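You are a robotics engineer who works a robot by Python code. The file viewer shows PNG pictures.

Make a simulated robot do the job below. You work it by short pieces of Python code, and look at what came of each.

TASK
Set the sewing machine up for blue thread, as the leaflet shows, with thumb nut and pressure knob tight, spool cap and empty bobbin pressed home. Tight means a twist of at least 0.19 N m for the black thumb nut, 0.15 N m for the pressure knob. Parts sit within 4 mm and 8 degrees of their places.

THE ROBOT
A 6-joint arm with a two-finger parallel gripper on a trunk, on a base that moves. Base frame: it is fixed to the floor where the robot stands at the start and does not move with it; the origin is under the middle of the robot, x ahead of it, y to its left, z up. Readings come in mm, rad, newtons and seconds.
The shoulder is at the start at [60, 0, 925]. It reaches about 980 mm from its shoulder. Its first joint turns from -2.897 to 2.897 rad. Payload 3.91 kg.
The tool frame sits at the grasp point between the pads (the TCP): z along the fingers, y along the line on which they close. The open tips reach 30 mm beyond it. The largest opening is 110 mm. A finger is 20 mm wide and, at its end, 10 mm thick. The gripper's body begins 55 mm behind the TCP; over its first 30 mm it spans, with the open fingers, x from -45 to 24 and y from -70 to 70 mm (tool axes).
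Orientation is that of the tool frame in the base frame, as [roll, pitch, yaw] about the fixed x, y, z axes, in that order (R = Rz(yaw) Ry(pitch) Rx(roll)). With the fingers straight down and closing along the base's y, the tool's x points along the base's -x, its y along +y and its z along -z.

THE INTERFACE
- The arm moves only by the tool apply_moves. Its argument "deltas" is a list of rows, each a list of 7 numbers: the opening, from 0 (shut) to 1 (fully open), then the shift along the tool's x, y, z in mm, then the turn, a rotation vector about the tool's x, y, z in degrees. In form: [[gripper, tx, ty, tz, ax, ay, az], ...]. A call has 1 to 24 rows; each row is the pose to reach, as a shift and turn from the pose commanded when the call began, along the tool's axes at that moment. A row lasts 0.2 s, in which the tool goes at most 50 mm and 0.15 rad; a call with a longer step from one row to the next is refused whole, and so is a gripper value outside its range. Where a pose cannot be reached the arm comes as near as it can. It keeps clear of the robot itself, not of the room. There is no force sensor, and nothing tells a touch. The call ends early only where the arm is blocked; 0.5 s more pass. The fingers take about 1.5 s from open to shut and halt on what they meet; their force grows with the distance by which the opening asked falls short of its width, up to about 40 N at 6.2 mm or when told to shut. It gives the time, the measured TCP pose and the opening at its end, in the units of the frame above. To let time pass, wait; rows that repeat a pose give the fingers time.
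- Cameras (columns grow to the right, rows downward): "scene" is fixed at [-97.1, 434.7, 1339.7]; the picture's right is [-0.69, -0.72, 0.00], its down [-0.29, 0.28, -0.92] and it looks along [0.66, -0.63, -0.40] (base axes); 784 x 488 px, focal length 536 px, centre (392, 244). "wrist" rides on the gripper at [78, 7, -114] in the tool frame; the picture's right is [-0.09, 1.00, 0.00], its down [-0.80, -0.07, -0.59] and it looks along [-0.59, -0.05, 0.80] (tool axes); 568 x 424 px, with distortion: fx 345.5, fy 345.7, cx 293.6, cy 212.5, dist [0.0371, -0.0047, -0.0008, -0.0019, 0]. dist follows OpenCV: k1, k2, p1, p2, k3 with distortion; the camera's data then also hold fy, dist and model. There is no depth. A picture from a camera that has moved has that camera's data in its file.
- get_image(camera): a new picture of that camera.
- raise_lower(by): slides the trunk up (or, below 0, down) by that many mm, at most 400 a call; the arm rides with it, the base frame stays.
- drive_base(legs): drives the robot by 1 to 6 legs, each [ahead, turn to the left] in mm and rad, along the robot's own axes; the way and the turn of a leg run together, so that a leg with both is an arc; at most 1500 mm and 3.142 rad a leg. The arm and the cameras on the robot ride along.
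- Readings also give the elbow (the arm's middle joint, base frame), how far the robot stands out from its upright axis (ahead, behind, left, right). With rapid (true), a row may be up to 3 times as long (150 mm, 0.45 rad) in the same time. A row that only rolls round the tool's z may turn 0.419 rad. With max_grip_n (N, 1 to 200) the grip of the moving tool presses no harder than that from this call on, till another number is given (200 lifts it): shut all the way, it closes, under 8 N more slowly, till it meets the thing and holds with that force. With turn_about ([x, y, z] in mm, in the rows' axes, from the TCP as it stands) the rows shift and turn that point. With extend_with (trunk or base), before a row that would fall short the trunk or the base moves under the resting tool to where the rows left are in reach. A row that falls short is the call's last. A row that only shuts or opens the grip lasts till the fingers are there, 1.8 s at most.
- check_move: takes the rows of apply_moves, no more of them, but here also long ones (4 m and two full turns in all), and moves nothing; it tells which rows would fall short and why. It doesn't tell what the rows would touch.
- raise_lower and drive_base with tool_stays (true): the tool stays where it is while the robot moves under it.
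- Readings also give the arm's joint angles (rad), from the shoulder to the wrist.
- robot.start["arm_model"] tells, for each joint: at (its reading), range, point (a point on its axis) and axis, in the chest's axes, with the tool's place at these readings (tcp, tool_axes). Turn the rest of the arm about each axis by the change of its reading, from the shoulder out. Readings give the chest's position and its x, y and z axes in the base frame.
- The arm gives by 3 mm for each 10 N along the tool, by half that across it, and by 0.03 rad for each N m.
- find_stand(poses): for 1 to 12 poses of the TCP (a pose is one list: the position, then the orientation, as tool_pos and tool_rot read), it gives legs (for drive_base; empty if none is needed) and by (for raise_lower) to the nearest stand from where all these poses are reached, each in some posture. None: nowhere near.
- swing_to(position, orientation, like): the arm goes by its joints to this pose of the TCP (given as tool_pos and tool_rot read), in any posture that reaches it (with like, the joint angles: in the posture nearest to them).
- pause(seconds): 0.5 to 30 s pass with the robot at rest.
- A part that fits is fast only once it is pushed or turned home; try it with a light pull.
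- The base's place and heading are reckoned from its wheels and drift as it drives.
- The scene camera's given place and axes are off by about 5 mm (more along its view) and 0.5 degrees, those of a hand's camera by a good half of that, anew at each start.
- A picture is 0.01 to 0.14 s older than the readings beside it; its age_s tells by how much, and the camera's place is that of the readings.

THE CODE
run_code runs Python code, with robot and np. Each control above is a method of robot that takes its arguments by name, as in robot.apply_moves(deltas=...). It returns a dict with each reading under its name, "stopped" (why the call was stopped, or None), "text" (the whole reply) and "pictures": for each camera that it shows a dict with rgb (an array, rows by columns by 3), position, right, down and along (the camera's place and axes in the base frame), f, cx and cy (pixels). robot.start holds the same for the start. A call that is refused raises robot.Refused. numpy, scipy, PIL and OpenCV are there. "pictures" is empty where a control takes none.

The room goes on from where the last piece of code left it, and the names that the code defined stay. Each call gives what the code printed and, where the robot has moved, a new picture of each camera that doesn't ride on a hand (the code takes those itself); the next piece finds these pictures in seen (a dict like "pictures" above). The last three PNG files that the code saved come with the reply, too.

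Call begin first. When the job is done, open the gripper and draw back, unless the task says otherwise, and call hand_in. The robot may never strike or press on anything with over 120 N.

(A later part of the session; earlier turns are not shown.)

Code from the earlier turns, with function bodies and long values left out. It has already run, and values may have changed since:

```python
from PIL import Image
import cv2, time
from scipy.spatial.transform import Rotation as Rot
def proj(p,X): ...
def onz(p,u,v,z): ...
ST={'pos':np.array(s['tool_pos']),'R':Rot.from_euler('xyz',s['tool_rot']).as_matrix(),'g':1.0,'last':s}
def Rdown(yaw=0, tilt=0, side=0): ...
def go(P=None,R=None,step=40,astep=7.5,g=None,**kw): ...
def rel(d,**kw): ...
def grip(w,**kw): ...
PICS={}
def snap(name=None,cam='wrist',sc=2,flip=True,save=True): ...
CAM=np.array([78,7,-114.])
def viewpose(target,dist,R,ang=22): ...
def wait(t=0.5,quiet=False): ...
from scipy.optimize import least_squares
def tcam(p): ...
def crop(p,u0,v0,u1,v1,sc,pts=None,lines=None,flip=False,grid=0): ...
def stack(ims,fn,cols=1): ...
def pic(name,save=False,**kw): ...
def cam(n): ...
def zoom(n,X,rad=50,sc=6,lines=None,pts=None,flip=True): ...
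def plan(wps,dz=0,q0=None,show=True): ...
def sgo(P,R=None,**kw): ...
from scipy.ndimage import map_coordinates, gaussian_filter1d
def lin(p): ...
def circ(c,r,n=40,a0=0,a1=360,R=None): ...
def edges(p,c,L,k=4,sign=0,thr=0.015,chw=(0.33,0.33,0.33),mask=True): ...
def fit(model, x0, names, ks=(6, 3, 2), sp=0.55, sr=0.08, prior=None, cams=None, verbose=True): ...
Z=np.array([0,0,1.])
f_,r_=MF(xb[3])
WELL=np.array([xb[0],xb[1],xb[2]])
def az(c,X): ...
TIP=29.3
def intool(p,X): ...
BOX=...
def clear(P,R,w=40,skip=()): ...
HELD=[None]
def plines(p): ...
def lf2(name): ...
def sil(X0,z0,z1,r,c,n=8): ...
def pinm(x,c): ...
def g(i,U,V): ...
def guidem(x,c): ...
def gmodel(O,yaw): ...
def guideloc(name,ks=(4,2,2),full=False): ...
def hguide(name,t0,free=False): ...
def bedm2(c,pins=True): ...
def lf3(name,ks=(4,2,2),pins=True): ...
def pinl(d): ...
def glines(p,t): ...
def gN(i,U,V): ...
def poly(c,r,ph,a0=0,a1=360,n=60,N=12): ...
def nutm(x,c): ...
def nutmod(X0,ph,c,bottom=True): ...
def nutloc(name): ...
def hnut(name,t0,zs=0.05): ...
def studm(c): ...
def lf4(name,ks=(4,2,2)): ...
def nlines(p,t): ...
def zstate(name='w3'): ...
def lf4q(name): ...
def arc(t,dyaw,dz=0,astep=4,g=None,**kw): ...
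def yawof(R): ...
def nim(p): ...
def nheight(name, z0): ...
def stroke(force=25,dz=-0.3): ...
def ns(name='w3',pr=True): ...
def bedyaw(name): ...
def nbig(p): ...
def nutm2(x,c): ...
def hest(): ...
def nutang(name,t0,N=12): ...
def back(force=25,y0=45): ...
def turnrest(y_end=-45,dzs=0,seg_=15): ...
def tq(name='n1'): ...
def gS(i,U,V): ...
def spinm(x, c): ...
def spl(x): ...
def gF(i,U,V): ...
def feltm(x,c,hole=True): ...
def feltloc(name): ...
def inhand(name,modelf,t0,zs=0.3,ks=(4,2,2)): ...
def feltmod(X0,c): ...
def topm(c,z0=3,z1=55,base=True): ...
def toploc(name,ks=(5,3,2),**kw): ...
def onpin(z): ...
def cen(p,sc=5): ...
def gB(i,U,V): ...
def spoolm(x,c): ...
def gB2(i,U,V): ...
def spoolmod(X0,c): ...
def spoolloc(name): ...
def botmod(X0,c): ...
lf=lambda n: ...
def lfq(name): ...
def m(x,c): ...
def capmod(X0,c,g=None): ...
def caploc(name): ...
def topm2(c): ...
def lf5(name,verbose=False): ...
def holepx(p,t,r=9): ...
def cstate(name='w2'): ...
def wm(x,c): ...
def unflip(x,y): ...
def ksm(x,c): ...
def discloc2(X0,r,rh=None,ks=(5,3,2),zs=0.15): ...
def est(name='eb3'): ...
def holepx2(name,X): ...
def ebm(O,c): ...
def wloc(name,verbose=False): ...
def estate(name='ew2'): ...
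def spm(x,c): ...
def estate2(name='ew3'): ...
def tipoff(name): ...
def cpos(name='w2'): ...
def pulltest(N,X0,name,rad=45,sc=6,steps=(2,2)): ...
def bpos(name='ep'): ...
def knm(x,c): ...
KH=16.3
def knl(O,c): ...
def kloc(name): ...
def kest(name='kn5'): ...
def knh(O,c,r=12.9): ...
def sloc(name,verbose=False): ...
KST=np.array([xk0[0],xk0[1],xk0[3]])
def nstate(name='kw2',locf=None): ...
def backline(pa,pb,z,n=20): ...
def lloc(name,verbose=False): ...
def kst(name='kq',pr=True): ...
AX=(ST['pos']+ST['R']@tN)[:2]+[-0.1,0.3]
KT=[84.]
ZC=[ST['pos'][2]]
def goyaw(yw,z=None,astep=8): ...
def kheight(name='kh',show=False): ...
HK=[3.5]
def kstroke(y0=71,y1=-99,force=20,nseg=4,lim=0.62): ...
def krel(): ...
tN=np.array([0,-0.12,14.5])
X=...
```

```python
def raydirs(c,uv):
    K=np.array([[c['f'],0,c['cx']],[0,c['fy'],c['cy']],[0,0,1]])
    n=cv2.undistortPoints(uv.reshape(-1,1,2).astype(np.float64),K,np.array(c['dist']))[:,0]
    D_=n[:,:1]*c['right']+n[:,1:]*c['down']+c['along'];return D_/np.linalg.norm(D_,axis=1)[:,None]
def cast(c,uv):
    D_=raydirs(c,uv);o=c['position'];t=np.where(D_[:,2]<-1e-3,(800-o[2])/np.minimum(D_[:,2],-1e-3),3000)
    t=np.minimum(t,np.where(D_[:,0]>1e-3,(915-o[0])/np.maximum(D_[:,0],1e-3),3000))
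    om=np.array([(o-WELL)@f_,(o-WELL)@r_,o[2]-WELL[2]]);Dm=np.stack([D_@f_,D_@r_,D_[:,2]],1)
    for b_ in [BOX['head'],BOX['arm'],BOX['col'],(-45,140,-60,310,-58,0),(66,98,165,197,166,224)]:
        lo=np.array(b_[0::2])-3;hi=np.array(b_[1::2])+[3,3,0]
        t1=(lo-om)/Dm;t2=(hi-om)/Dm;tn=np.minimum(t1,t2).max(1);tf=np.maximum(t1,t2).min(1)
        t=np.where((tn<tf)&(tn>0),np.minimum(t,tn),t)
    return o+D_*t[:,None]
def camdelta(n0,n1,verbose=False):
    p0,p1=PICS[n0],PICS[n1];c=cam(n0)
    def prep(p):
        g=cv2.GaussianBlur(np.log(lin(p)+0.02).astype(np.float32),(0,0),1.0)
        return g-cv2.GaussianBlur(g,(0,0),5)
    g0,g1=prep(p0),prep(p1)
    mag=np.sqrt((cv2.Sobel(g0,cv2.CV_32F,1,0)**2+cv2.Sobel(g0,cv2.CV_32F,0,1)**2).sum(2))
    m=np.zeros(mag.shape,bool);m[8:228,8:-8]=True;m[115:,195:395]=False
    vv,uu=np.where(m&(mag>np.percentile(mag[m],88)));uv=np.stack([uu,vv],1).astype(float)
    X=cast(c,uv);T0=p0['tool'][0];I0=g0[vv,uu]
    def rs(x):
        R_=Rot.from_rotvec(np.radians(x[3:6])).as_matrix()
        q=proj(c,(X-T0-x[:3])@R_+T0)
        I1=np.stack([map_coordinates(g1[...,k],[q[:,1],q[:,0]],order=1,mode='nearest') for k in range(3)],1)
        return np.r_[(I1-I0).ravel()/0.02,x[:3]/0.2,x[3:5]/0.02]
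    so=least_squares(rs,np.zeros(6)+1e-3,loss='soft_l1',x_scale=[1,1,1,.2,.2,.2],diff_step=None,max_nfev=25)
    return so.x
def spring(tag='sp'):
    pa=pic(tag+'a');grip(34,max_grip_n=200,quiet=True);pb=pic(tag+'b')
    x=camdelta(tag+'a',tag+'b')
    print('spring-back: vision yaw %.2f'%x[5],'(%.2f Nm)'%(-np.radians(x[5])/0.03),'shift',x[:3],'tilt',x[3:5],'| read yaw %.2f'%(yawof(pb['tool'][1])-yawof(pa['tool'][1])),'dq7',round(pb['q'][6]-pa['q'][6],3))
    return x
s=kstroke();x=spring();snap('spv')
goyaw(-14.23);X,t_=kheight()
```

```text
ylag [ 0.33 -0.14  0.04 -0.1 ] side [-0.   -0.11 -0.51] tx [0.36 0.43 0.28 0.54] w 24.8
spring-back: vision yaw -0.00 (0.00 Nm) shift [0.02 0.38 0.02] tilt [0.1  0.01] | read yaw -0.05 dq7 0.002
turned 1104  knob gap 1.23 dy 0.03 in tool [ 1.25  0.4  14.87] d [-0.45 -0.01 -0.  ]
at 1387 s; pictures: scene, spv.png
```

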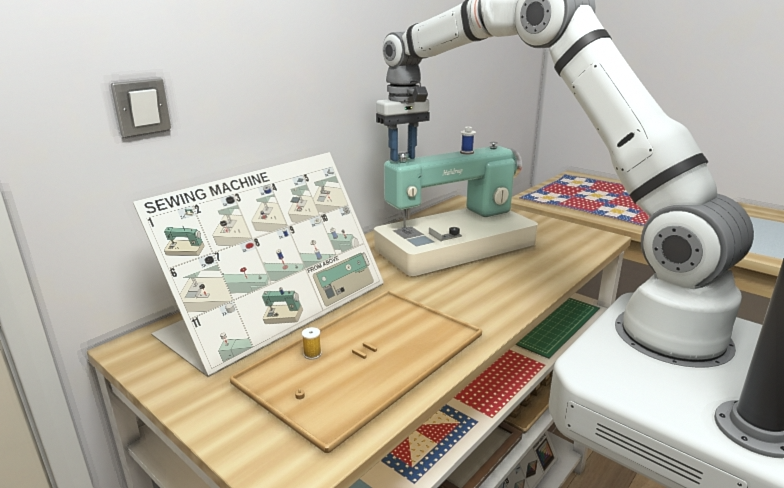

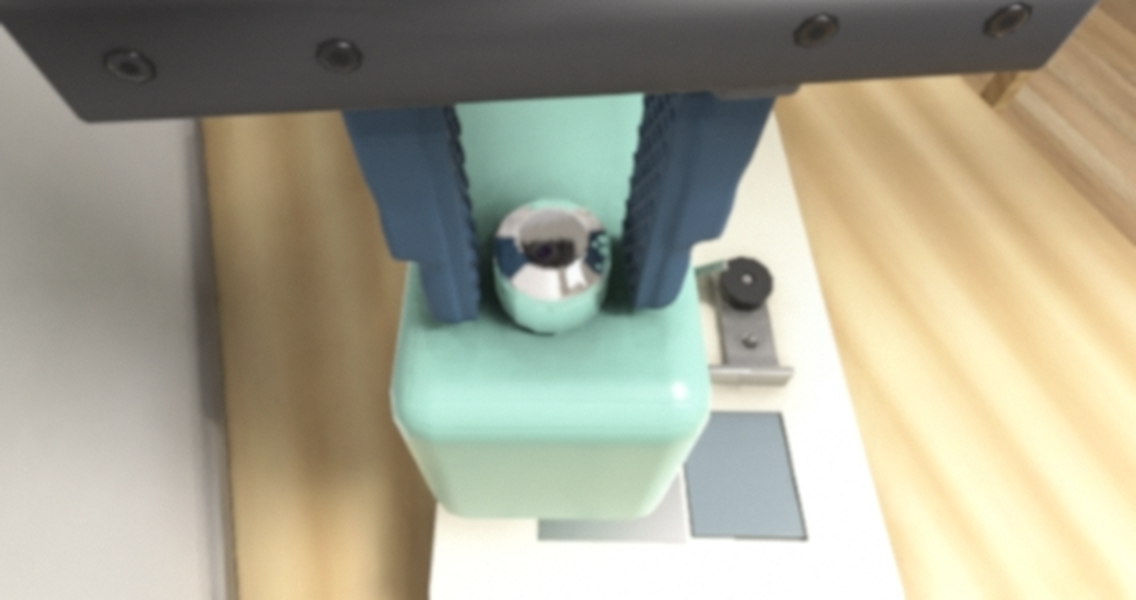

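```python
for k in range(3):
    s=kstroke();x=spring()
    goyaw(-14.23);X,t_=kheight()
    if s or x[5]<-0.15:print('resists');break
```

```text
ylag [ 0.03  0.07  0.22 -0.31] side [ 0.4  -0.39 -0.14] tx [-0.89 -0.69 -0.37 -0.35] w 25.1
spring-back: vision yaw 0.21 (-0.12 Nm) shift [ 0.4  -0.34  0.04] tilt [-0.27 -0.17] | read yaw 0.42 dq7 -0.007
turned 1274  knob gap 0.67 dy -0.17 in tool [ 0.14 -0.17 15.66] d [ 0.31 -0.21  0.  ]
ylag [ 0.03 -0.11 -0.04  0.15] side [-0.14 -0.36  0.25] tx [-0.63 -0.28  0.03  0.55] w 24.6
spring-back: vision yaw 0.00 (-0.00 Nm) shift [0.42 0.01 0.37] tilt [-0.01 -0.02] | read yaw -0.01 dq7 0.0
turned 1444  knob gap 0.26 dy -0.16 in tool [ 0.15 -1.1  15.87] d [-0.34  0.46 -0.  ]
ylag [ 0.09  0.4  -0.19  0.06] side [-0.58 -0.48 -0.4 ] tx [ 0.54  0.72  0.01 -0.96] w 25.2
spring-back: vision yaw 0.00 (-0.00 Nm) shift [ 0.13 -0.   -0.08] tilt [0.03 0.01] | read yaw -0.00 dq7 0.002
turned 1614  knob gap 0.34 dy 0.03 in tool [ 0.61 -0.22 14.47] d [-0.46  0.08 -0.  ]
at 1447 s; pictures: scene
```

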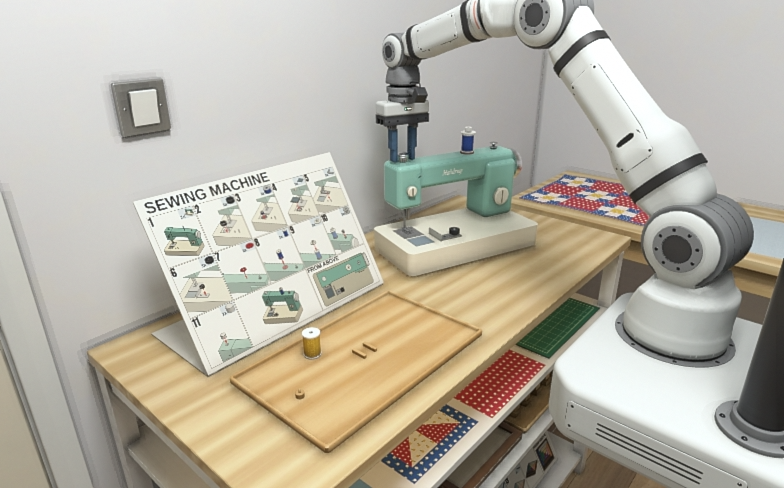

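```python
def kim(name,rad=42,sc=9):
    p=PICS[name];t_=inhand(name,knh,tN,zs=0.05);c=dict(tcam(p));c['rgb']=p['rgb']
    return zoom(c,t_+[0,0,5],rad,sc)
pic('kf0');ims=[kim('kf0')]
grip(0,max_grip_n=20,quiet=True);wait(0.5,True);p=pic('kf1');print(p['w']);ims.append(kim('kf1'))
arc(tN,-10,0,astep=2);p=pic('kf2');print(p['w']);ims.append(kim('kf2'))
x=spring();goyaw(-14.23);pic('kf3');ims.append(kim('kf3'))
stack(ims,'a.png',2)
```

```text
25.4
24.7
spring-back: vision yaw -0.00 (0.00 Nm) shift [ 0.06  0.92 -0.15] tilt [0.11 0.02] | read yaw -0.02 dq7 0.002
at 1454 s; pictures: scene, a.png
```

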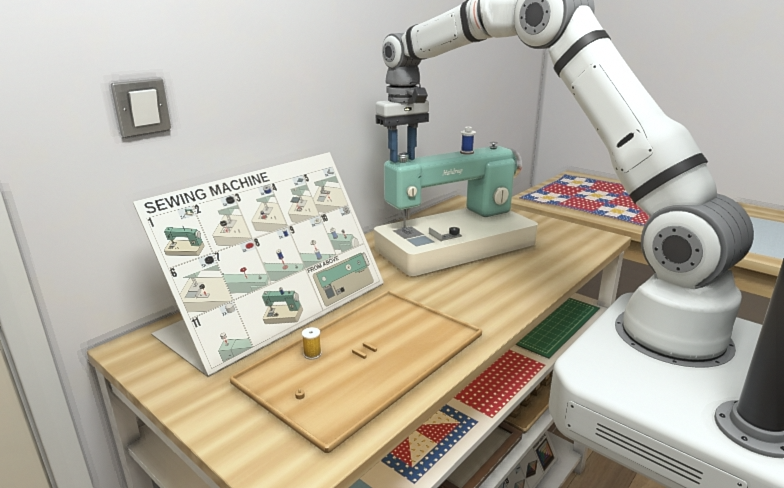

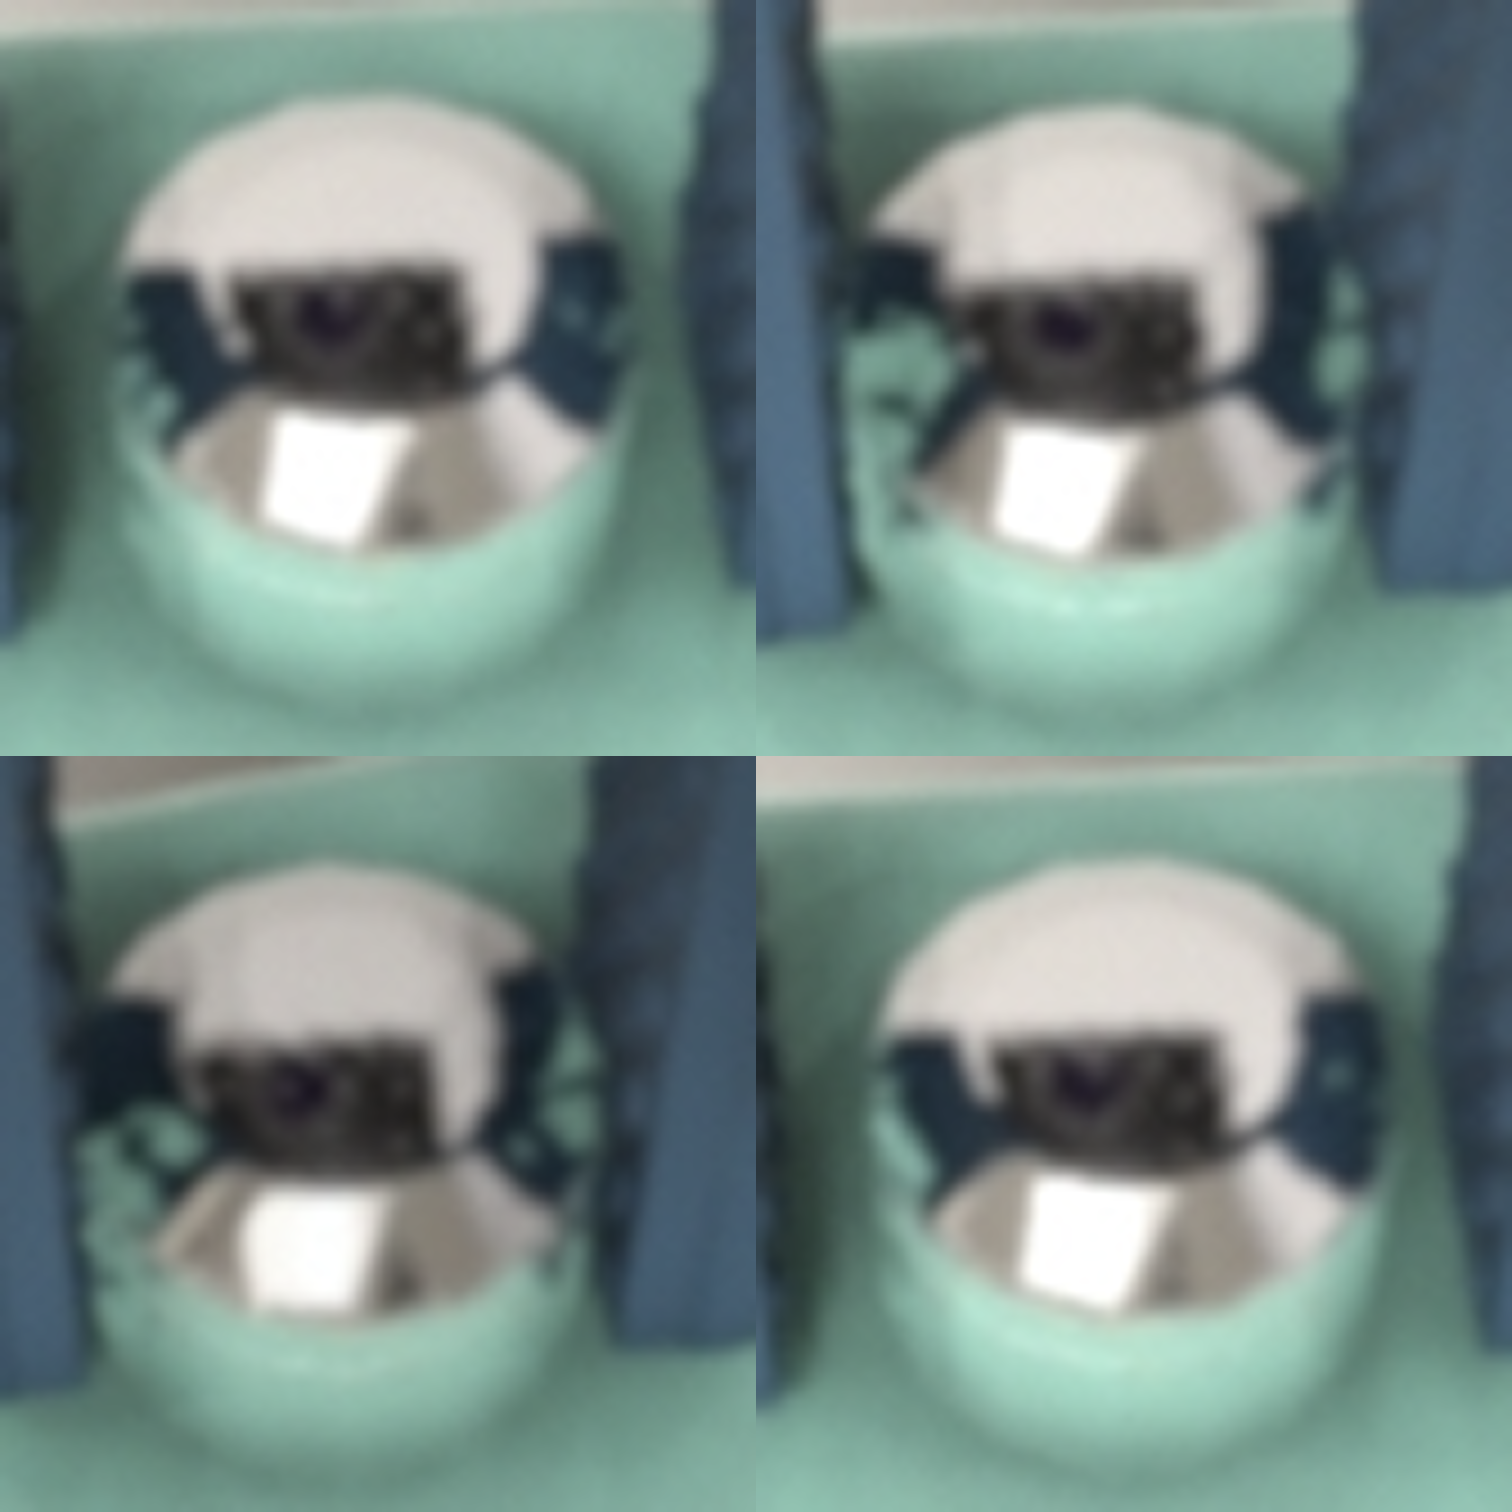

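```python
def camdelta(n0,n1,x0=None):
    p0,p1=PICS[n0],PICS[n1];c=cam(n0)
    x=np.zeros(6)+1e-3 if x0 is None else np.array(x0,float)+1e-3
    T0=p0['tool'][0]
    for sg in (2.0,1.0):
        def prep(p):
            g=cv2.GaussianBlur(np.log(lin(p)+0.02).astype(np.float64),(0,0),sg)
            return g-cv2.GaussianBlur(g,(0,0),5)
        g0,g1=prep(p0),prep(p1)
        mag=np.sqrt((cv2.Sobel(g0,cv2.CV_64F,1,0)**2+cv2.Sobel(g0,cv2.CV_64F,0,1)**2).sum(2))
        m=np.zeros(mag.shape,bool);m[20:215,25:-25]=True;m[105:,185:405]=False
        vv,uu=np.where(m&(mag>np.percentile(mag[m],88)));uv=np.stack([uu,vv],1).astype(float)
        X=cast(c,uv);I0=g0[vv,uu]
        def rs(x):
            R_=Rot.from_rotvec(np.radians(x[3:6])).as_matrix()
            q=proj(c,(X-T0-x[:3])@R_+T0)
            I1=np.stack([map_coordinates(g1[...,k],[q[:,1],q[:,0]],order=1,mode='nearest') for k in range(3)],1)
            return np.r_[(I1-I0).ravel()/0.02,x[:3]/0.2,x[3:5]/0.02]
        def jac(x):
            h=np.array([.1,.1,.1,.03,.03,.03]);return np.stack([(rs(x+np.eye(6)[k]*h[k])-rs(x-np.eye(6)[k]*h[k]))/(2*h[k]) for k in range(6)],1)
        for it in range(8):
            r=rs(x);w=1/np.sqrt(np.sqrt(1+r**2));J=jac(x);dx=-np.linalg.lstsq(J*w[:,None],r*w,rcond=None)[0];x=x+dx
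            if np.abs(dx).max()<2e-3:break
    return x
print(camdelta('spa','spb'))
def ylagv(ref,name):
    dy=yawof(PICS[name]['cmd'][1])-yawof(PICS[ref]['cmd'][1]);x=camdelta(ref,name,[0,0,0,0,0,dy]);return x[5]-dy,x
goyaw(3);arc(tN,-1.5,0,astep=1);arc(tN,-1.5,0,astep=1);pic('y0')
for i in range(1,7):
    arc(tN,-1,0,astep=1);p=pic('y%d'%i);l,x=ylagv('y0','y%d'%i);print('yaw %.1f lag %.2f'%(yawof(ST['R']),l),x,'read lag %.2f'%(yawof(p['tool'][1])-yawof(ST['R'])),p['q'][6])
```

```text
[ 0.21  1.4  -0.34  0.02  0.03 -0.02]
yaw -1.0 lag 0.02 [ 0.23  0.01 -0.38  0.   -0.01 -0.98] read lag 0.14 -0.044
yaw -2.0 lag -0.01 [ 0.48  0.05  0.27 -0.    0.01 -2.01] read lag 0.20 -0.026
yaw -3.0 lag -0.01 [ 0.73  0.09 -0.03 -0.01  0.02 -3.01] read lag 0.12 -0.009
yaw -4.0 lag -0.02 [ 0.22 -0.6  -0.19 -0.02  0.02 -4.02] read lag 0.17 0.007
yaw -5.0 lag -0.04 [ 0.46 -0.58 -0.4  -0.02  0.05 -5.04] read lag 0.16 0.024
yaw -6.0 lag -0.04 [ 0.63 -0.52 -0.68 -0.04  0.04 -6.04] read lag 0.15 0.042
at 1463 s; pictures: scene
```

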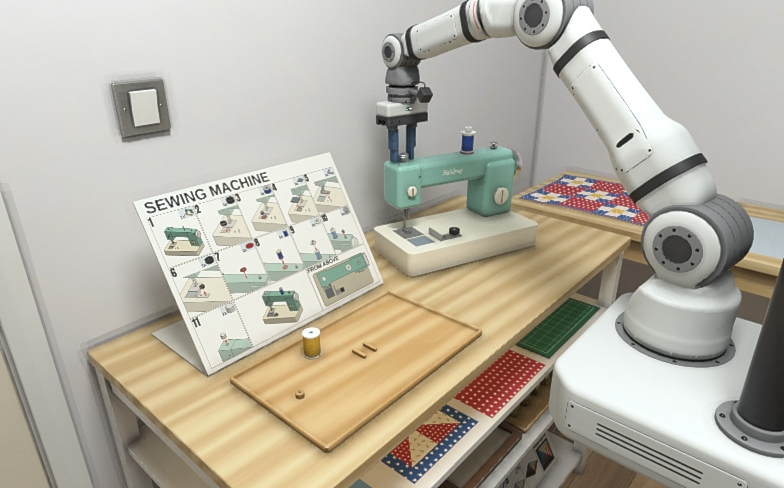

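```python
def twist(force,n=8,da=1.5,tag='z',stopat=0.7,start=0):
    goyaw(start+3);arc(tN,-1.5,0,astep=1);arc(tN,-1.5,0,astep=1);pic(tag+'0')
    grip(0,max_grip_n=force,quiet=True);wait(0.5,True)
    for i in range(n+1):
        if i:arc(tN,-da,0,astep=0.75)
        nm=tag+'s%d'%i;p=pic(nm);l,x=ylagv(tag+'0',nm)
        print('yaw %.1f lag %.2f (%.2f Nm)'%(yawof(ST['R']),l,np.radians(l)/0.03),'shift',x[:3],'read lag %.2f'%(yawof(p['tool'][1])-yawof(ST['R'])),'w',p['w'])
        if l>stopat:break
    grip(34,max_grip_n=200,quiet=True);p=pic(tag+'e');l,x=ylagv(tag+'0',tag+'e');print('released: lag %.2f'%l,x[:3])
twist(20,n=9)
```

```text
yaw 0.0 lag 0.01 (0.00 Nm) shift [ 0.29 -0.16 -0.29] read lag 0.16 w 25.1
yaw -1.5 lag 0.13 (0.07 Nm) shift [ 0.27 -0.23 -0.17] read lag 0.36 w 25.1
yaw -3.0 lag 0.17 (0.10 Nm) shift [ 0.04 -0.18 -0.07] read lag 0.37 w 25.1
yaw -4.5 lag 0.02 (0.01 Nm) shift [ 0.34 -0.23  0.07] read lag 0.30 w 25.1
yaw -6.0 lag 0.02 (0.01 Nm) shift [ 0.63 -0.32  0.07] read lag 0.22 w 25.2
yaw -7.5 lag 0.02 (0.01 Nm) shift [ 0.3  -0.23  0.35] read lag 0.30 w 25.3
yaw -9.0 lag 0.09 (0.05 Nm) shift [ 0.25 -0.32  0.25] read lag 0.33 w 25.3
yaw -10.5 lag 0.12 (0.07 Nm) shift [ 0.01 -0.31  0.22] read lag 0.36 w 25.2
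yaw -12.0 lag 0.13 (0.08 Nm) shift [-0.08 -0.6   0.28] read lag 0.31 w 25.2
yaw -13.5 lag 0.21 (0.12 Nm) shift [ 0.15 -0.7   0.28] read lag 0.40 w 25.0
released: lag -0.25 [-0.1  -0.12  0.6 ]
at 1480 s; pictures: scene
```

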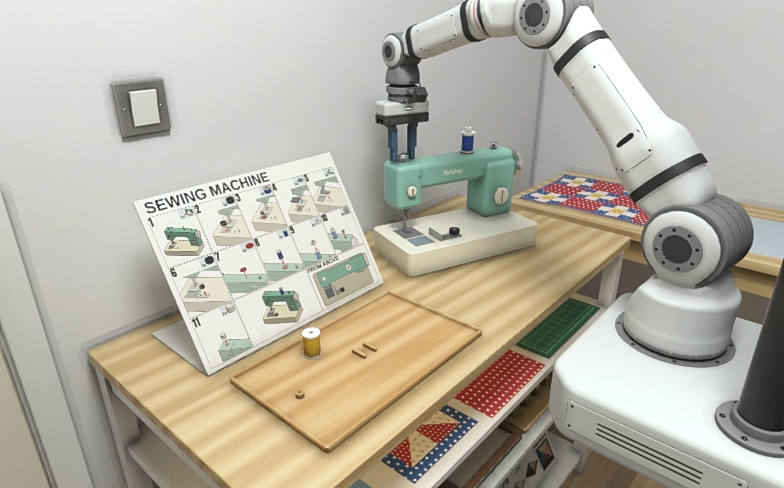

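```python
goyaw(-14.23);pic('kf4')
twist(40,n=12,da=2,stopat=0.6)
goyaw(-14.23);pic('kf5')
stack([kim(n) for n in ['kf3','kf4','kf5']],'a.png',3)
```

```text
yaw 0.0 lag 0.02 (0.01 Nm) shift [ 0.03 -0.53  0.8 ] read lag -0.00 w 24.9
yaw -2.0 lag 0.46 (0.27 Nm) shift [-0.26 -0.51  0.73] read lag 0.40 w 24.9
yaw -4.0 lag 0.12 (0.07 Nm) shift [-0.65 -0.57  0.79] read lag 0.13 w 24.9
yaw -6.0 lag 0.41 (0.24 Nm) shift [-0.9  -0.57  0.7 ] read lag 0.37 w 24.9
yaw -8.0 lag 0.37 (0.22 Nm) shift [-1.02 -0.54  0.88] read lag 0.37 w 24.8
yaw -10.0 lag 0.48 (0.28 Nm) shift [-1.22 -0.59  0.79] read lag 0.53 w 24.8
yaw -12.0 lag 0.50 (0.29 Nm) shift [-1.58 -0.77  0.68] read lag 0.45 w 24.8
yaw -14.0 lag 0.40 (0.23 Nm) shift [-1.8  -0.15  0.88] read lag 0.31 w 24.7
yaw -16.0 lag 0.44 (0.25 Nm) shift [-1.63  0.34  0.74] read lag 0.32 w 24.7
yaw -18.0 lag 0.61 (0.36 Nm) shift [-1.19  0.51  0.58] read lag 0.59 w 24.6
released: lag 0.19 [-1.53  0.14  0.05]
at 1500 s; pictures: scene
```

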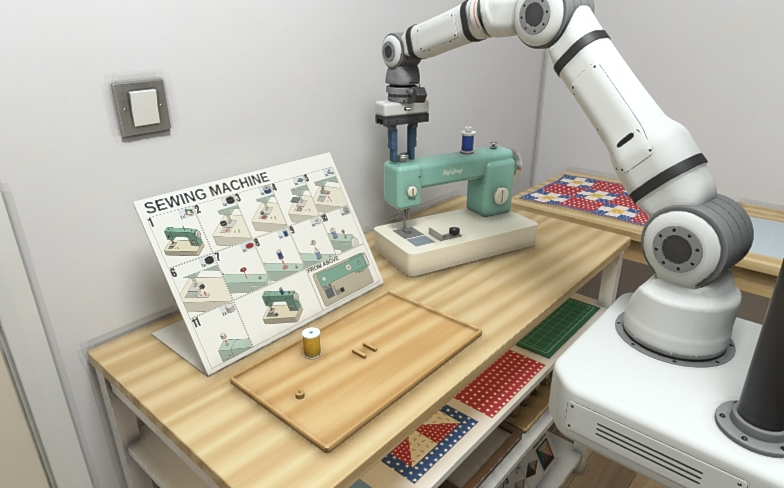

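```python
def facet(name):
    # radius profile of the knob's far rim and near shoulder against azimuth (base frame)
    p=PICS[name];t_=inhand(name,knh,tN,zs=0.05);O=p['tool'][0]+p['tool'][1]@t_;c=cam(name);a=az(c,O);A=[];Rr=[]
    for a0,a1,ch in[(a+120,a+240,(1,0,0)),(a-50,a+50,(-1,1,0))]:
        L=circ(O,12.9,60,a0,a1)
        for i,uv,N in edges(p,c,L,k=3,chw=ch,thr=0.005,mask=False):
            X=onz(c,*uv,O[2])-O;A.append(np.arctan2(X[1],X[0]));Rr.append(np.hypot(X[0],X[1]))
    A=np.array(A);Rr=np.array(Rr);out=[]
    for n in (12,14,16,18,20):
        B=np.stack([A*0+1,np.cos(A),np.sin(A),np.cos(2*A),np.sin(2*A),np.cos(3*A),np.sin(3*A),np.cos(n*A),np.sin(n*A)],1)
        s=np.linalg.lstsq(B,Rr,rcond=None)[0];out.append((n,round(np.hypot(s[-2],s[-1]),3),round(np.degrees(np.arctan2(s[-1],s[-2]))/n,1)))
    return out
for n in ['kh','kf0','kf3','kf4','kf5']:print(n,[(a,float(b_),float(c_)) for a,b_,c_ in facet(n)])
stack([kim(n,sc=7) for n in ['kf3','kf4','kf5']],'b.png',3)
```

```text
kh [(12, 0.028, -8.8), (14, 0.018, -4.1), (16, 0.045, -2.1), (18, 0.032, -3.1), (20, 0.005, 1.1)]
kf0 [(12, 0.023, -8.5), (14, 0.017, 0.2), (16, 0.053, -1.3), (18, 0.029, -2.8), (20, 0.01, 1.7)]
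kf3 [(12, 0.011, -1.6), (14, 0.047, -0.5), (16, 0.074, -2.6), (18, 0.035, -4.3), (20, 0.017, 0.3)]
kf4 [(12, 0.016, -4.7), (14, 0.019, -2.5), (16, 0.035, -3.0), (18, 0.022, -5.9), (20, 0.01, 5.6)]
kf5 [(12, 0.017, 8.2), (14, 0.028, -1.0), (16, 0.047, -3.1), (18, 0.019, -3.4), (20, 0.028, 1.9)]
at 1500 s; pictures: b.png
```

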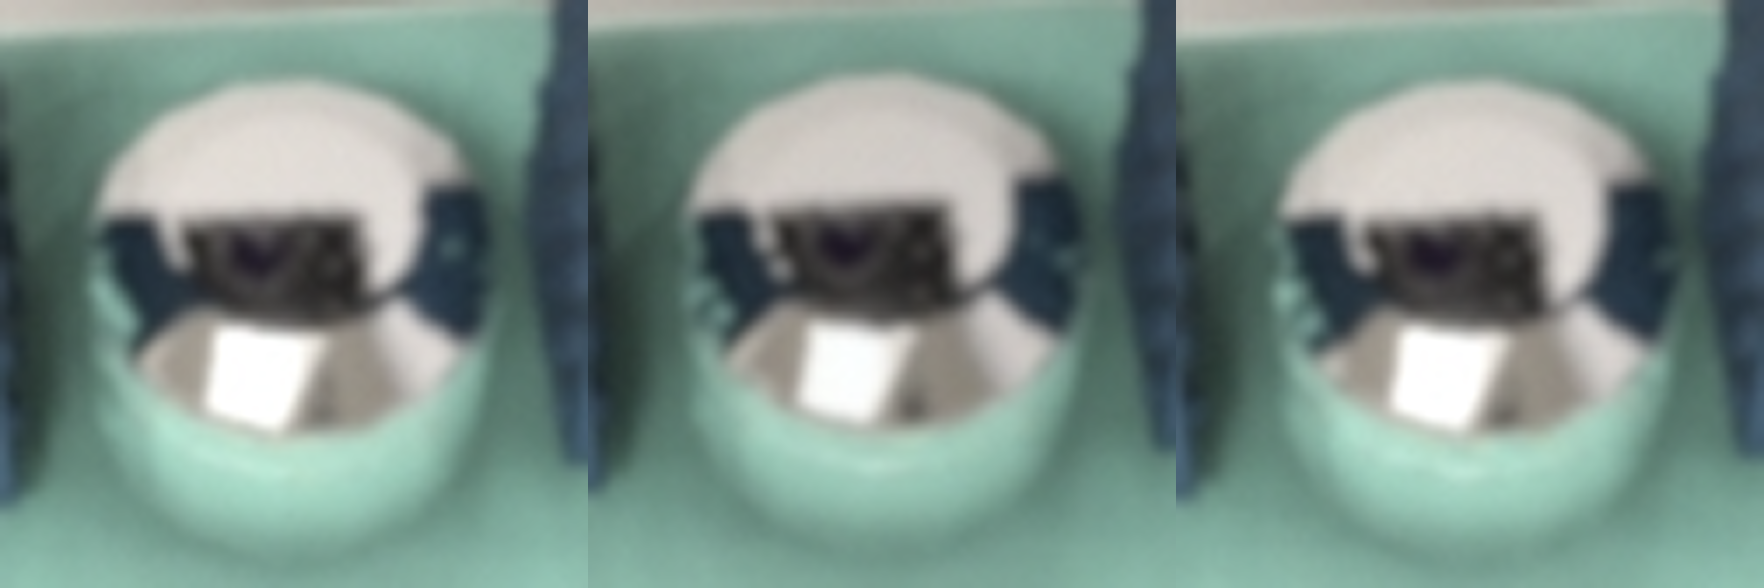

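```python
rel([0,0,50],step=15,quiet=True)
T2=KST+[0,0,6]
for yw in (-14.23,10,-40):
  for tl in (60,66):
    R_=Rdown(yw,tl);P=viewpose(T2,178,R_,ang=18)+[0,0,3]
    ok,Q=plan([([740,-400,1130],Rdown(yw,0)),(P+[0,0,45],R_),(P,R_)],show=False);Q=np.array(Q)
    tipz=min((P+R_@[x_,0,TIP])[2] for x_ in(-10,10))
    print(yw,tl,P,clear(P,R_,34),'tipz %.0f'%tipz,ok,Q[-1],'maxstep',np.abs(np.diff(Q,axis=0)).max().round(2),'min|q6|',np.abs(Q[:,5]).min().round(2))
```

```text
-14.23 60 [ 724.35 -392.97 1082.69] (26.4, 'fing', 'kstud') tipz 1059 True [ 0.08  0.27  0.    2.08 -2.34  0.33  2.51  0.  ] maxstep 0.48 min|q6| 0.22
-14.23 66 [ 719.72 -391.8  1078.63] (26.3, 'fing', 'kstud') tipz 1058 True [ 0.07  0.28  0.    2.14 -2.57  0.49  2.74  0.  ] maxstep 0.45 min|q6| 0.22
10 60 [ 724.48 -408.26 1082.69] (26.7, 'fing', 'kstud') tipz 1059 True [ 0.28  0.28  0.    2.07  2.17  0.38 -2.39  0.  ] maxstep 0.37 min|q6| 0.29
10 66 [ 719.78 -409.09 1078.63] (26.7, 'fing', 'kstud') tipz 1058 True [ 0.3   0.29  0.    2.13  2.41  0.52 -2.64  0.  ] maxstep 0.36 min|q6| 0.28
-40 60 [ 731.08 -378.19 1082.69] (26.9, 'fing', 'kstud') tipz 1059 True [-0.1   0.37  0.    1.91 -1.54  0.74  2.09  0.  ] maxstep 0.14 min|q6| 0.72
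-40 66 [ 727.43 -375.12 1078.63] (26.7, 'fing', 'kstud') tipz 1058 True [-0.12  0.39  0.    1.96 -1.71  0.83  2.27  0.  ] maxstep 0.14 min|q6| 0.71
at 1501 s; pictures: scene
```

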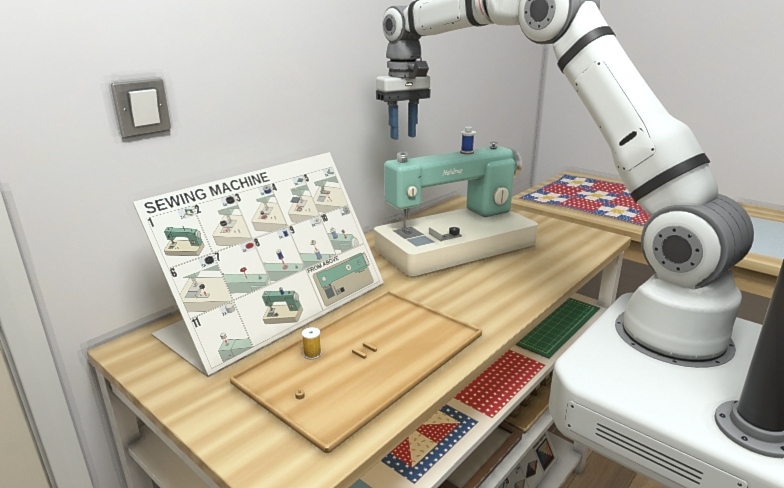

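```python
R_=Rdown(-40,70);P=viewpose(T2,182,R_,ang=17)+[0,0,2]
print(P,min((P+R_@[x_,0,TIP])[2] for x_ in(-10,10)),P+R_@CAM)
sgo([740,-395,1135],Rdown(-40,0),quiet=True);sgo(P+[0,0,45],R_,quiet=True);sgo(P,R_,step=15,quiet=True)
p=pic('kside',save=True)
stack([zoom('kside',T2+Z*4,40,10),zoom('kside',T2+Z*4,40,10,lines=[circ(KST,12.9),circ(KST-Z*2.1,7.9),circ(KST+Z*KH,12.9)])],'b.png',2)
```

```text
[ 722.3  -370.66 1077.96] 1058.5444877189377 [ 624.3  -279.29 1043.66]
at 1506 s; pictures: scene, kside.png, b.png
```

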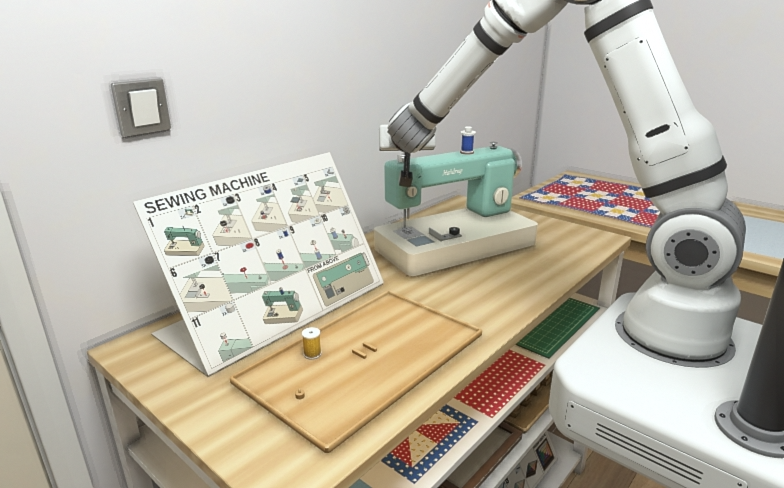

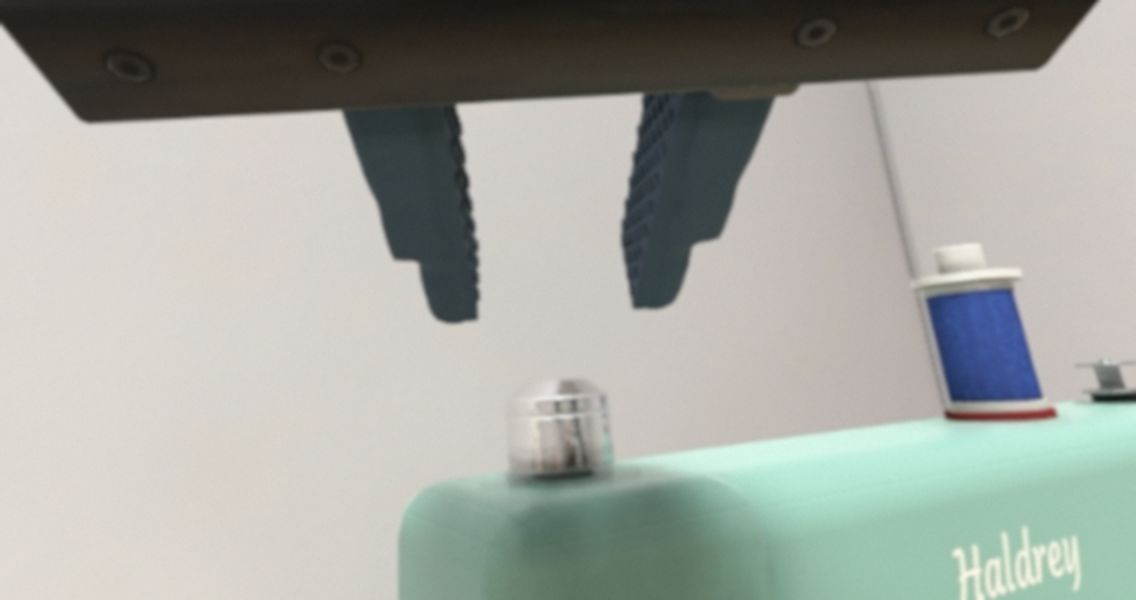

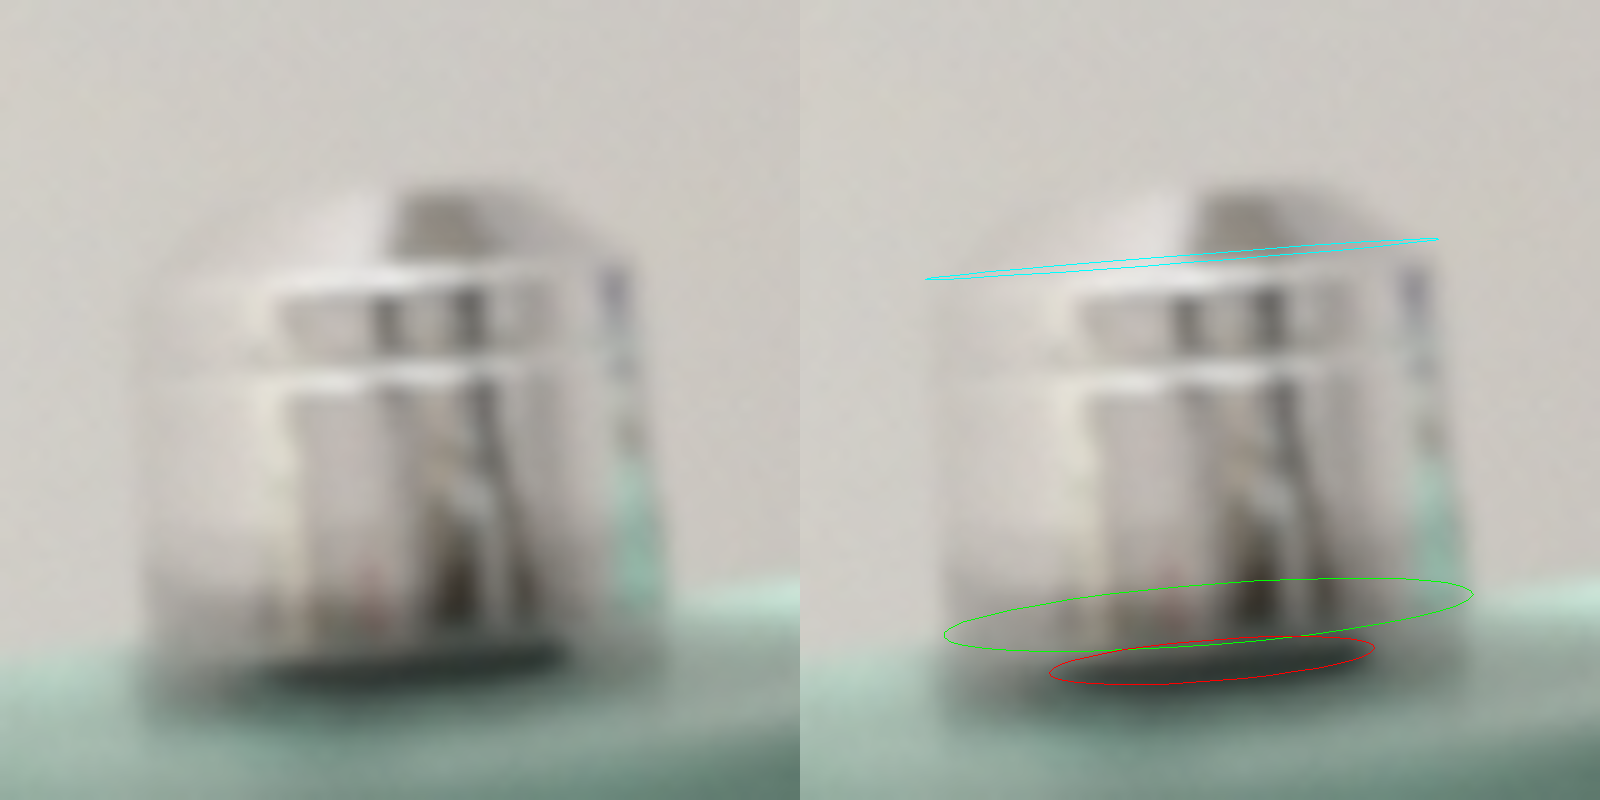

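```python
sgo(P+[0,0,55],R_,step=20,quiet=True)
sgo([700,-390,1160],Rdown(-40,0),quiet=True)
sgo([560,-450,1180],Rdown(-14,0),quiet=True)
grip(110,max_grip_n=200,quiet=True)
R2=Rdown(-14,22);P2=np.array([520,-490,1150.])
ok,Q=plan([(P2,R2)],show=False);print(ok,np.array(Q)[-1])
sgo(P2,R2,quiet=True)
p=pic('fin1',save=True);print(p['w'])
s=snap('fin_sc',cam='scene',save=False)
im1=crop(s,360,110,560,290,5);im2=crop(s,130,145,400,385,4)
stack([im1,im2],'b.png',2)
```

```text
True [ 0.43 -0.13  0.    2.08  0.04  0.81 -0.11  0.  ]
109.6
at 1514 s; pictures: scene, fin1.png
```

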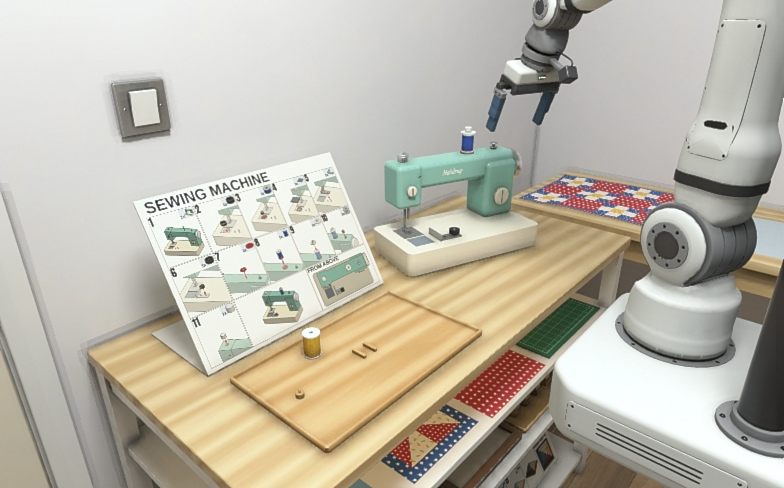

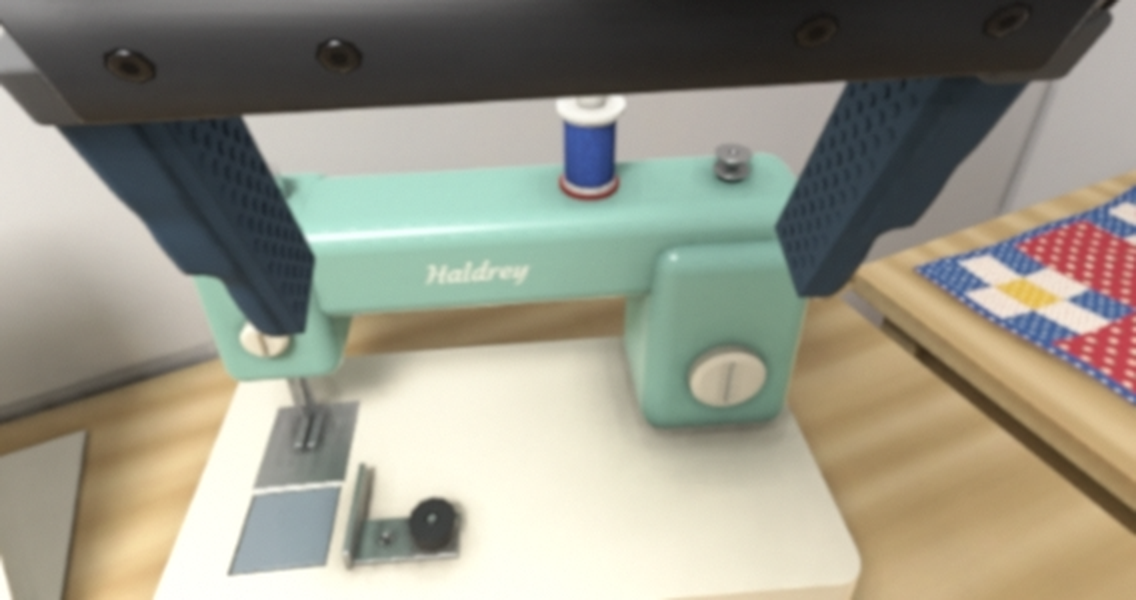

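```python
ims=[Image.fromarray(PICS[n]['rgb'][:300]).resize((852,450),Image.LANCZOS).rotate(180) for n in ['LB0','LB1','LB2','LM2']]
stack(ims,'leafcmp.png',2)
im1.save('fin_machine.png')
```

```text
at 1514 s; pictures: leafcmp.png, fin_machine.png
```

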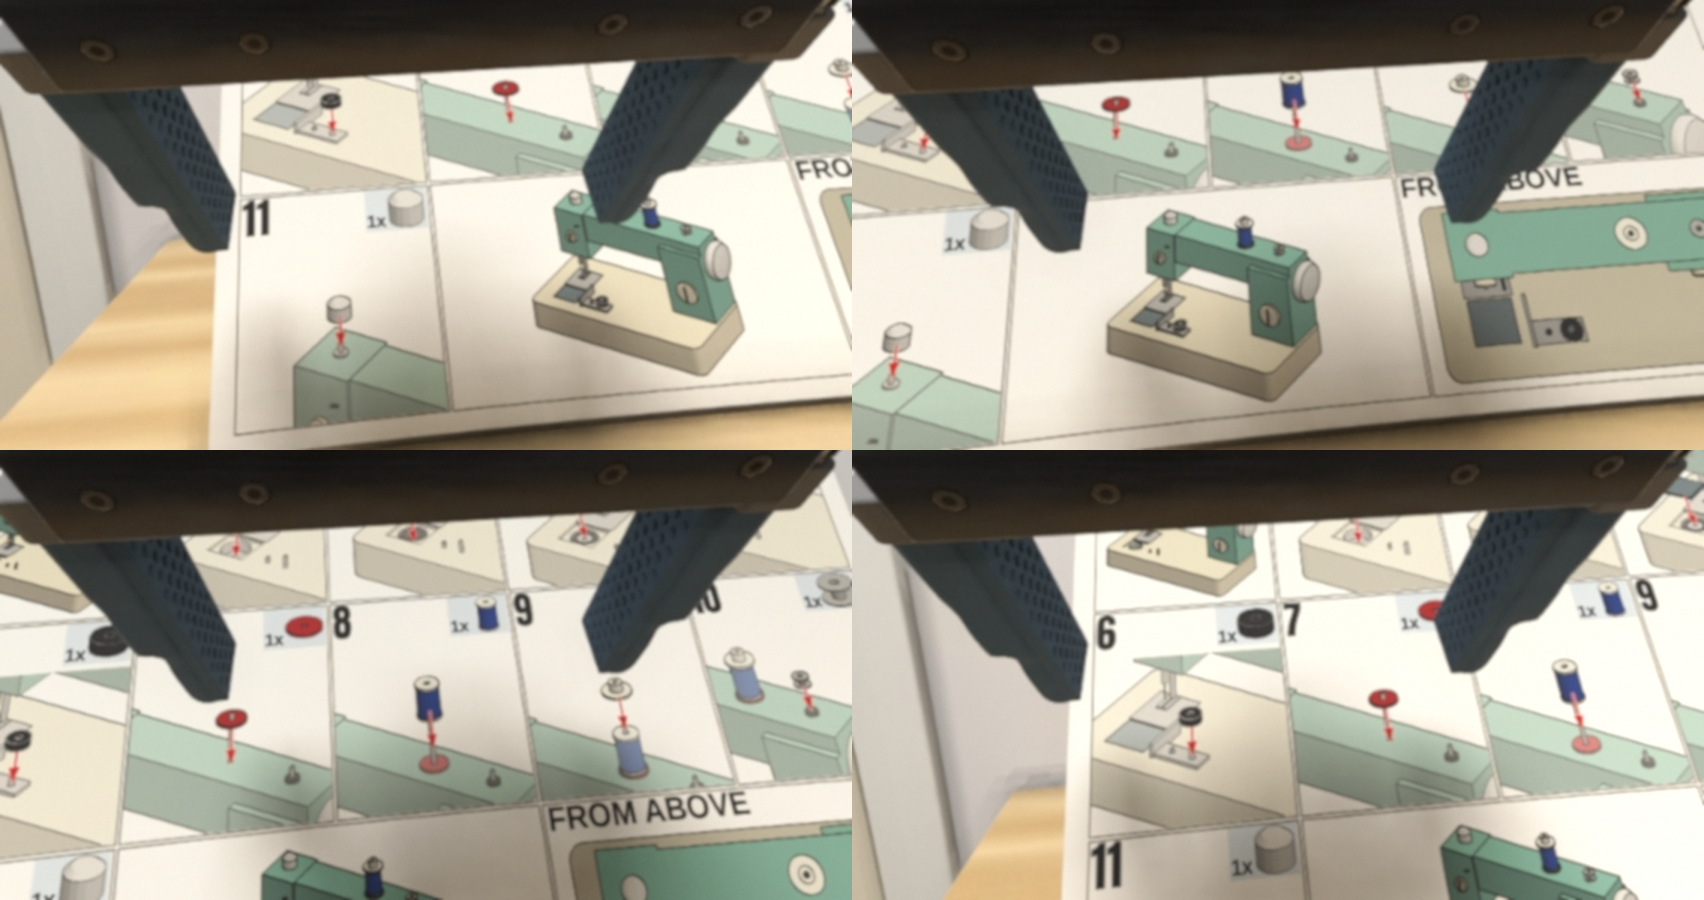

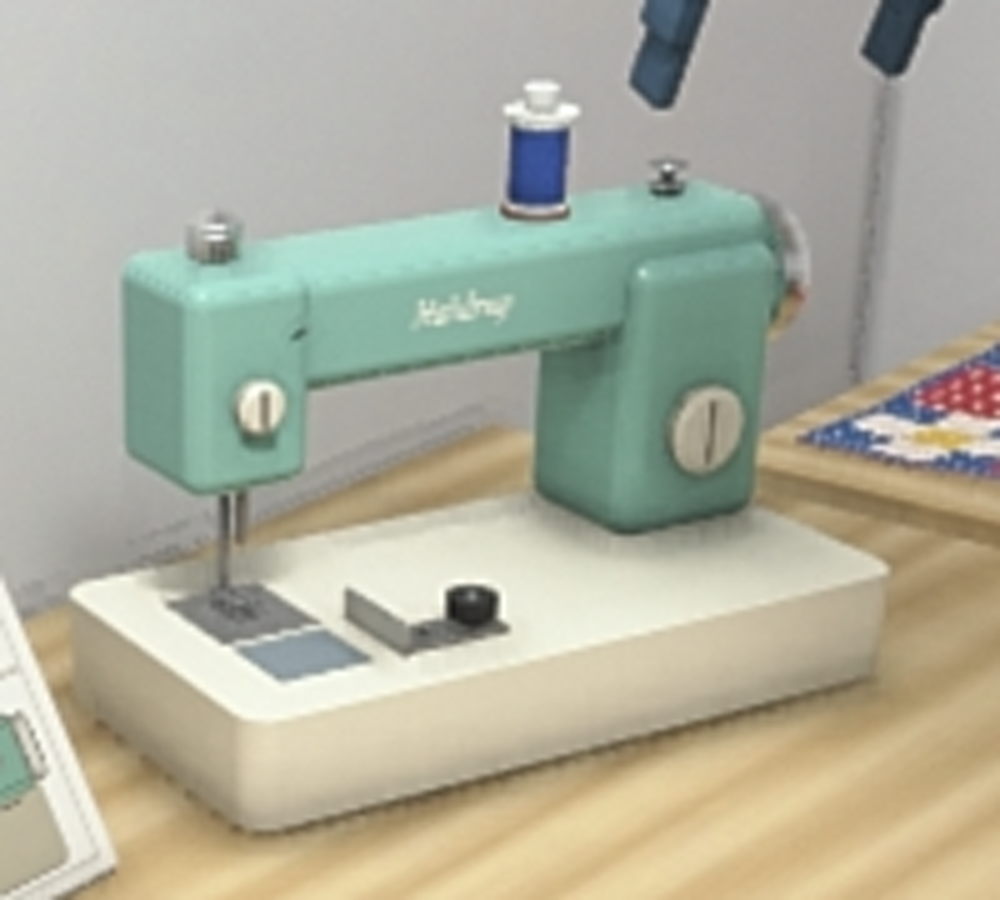

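```python
sgo([450,-450,1200],Rdown(-14,10))
wait(1.0)
```

```text
t 1514.8 pos [ 451.1 -450.6 1199.3] dP [ 1.1 -0.6 -0.7] dR [-0.23 -0.09  0.01] w 109.6 stop None
wait t 1515.8 pos [ 451.8 -451.9 1201.1] dP [ 1.8 -1.9  1.1] dR [-0.23 -0.09  0.01] w 109.6 stop None
at 1516 s; pictures: scene
```

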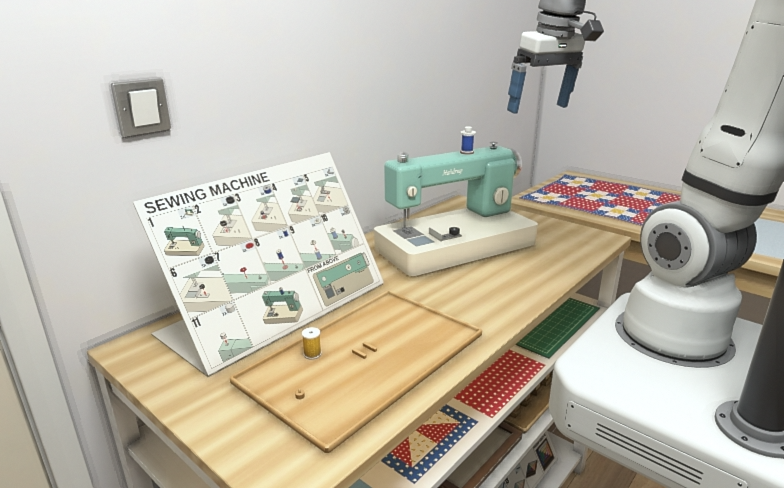

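Request:
hand_in()

```text
Handed in.
```

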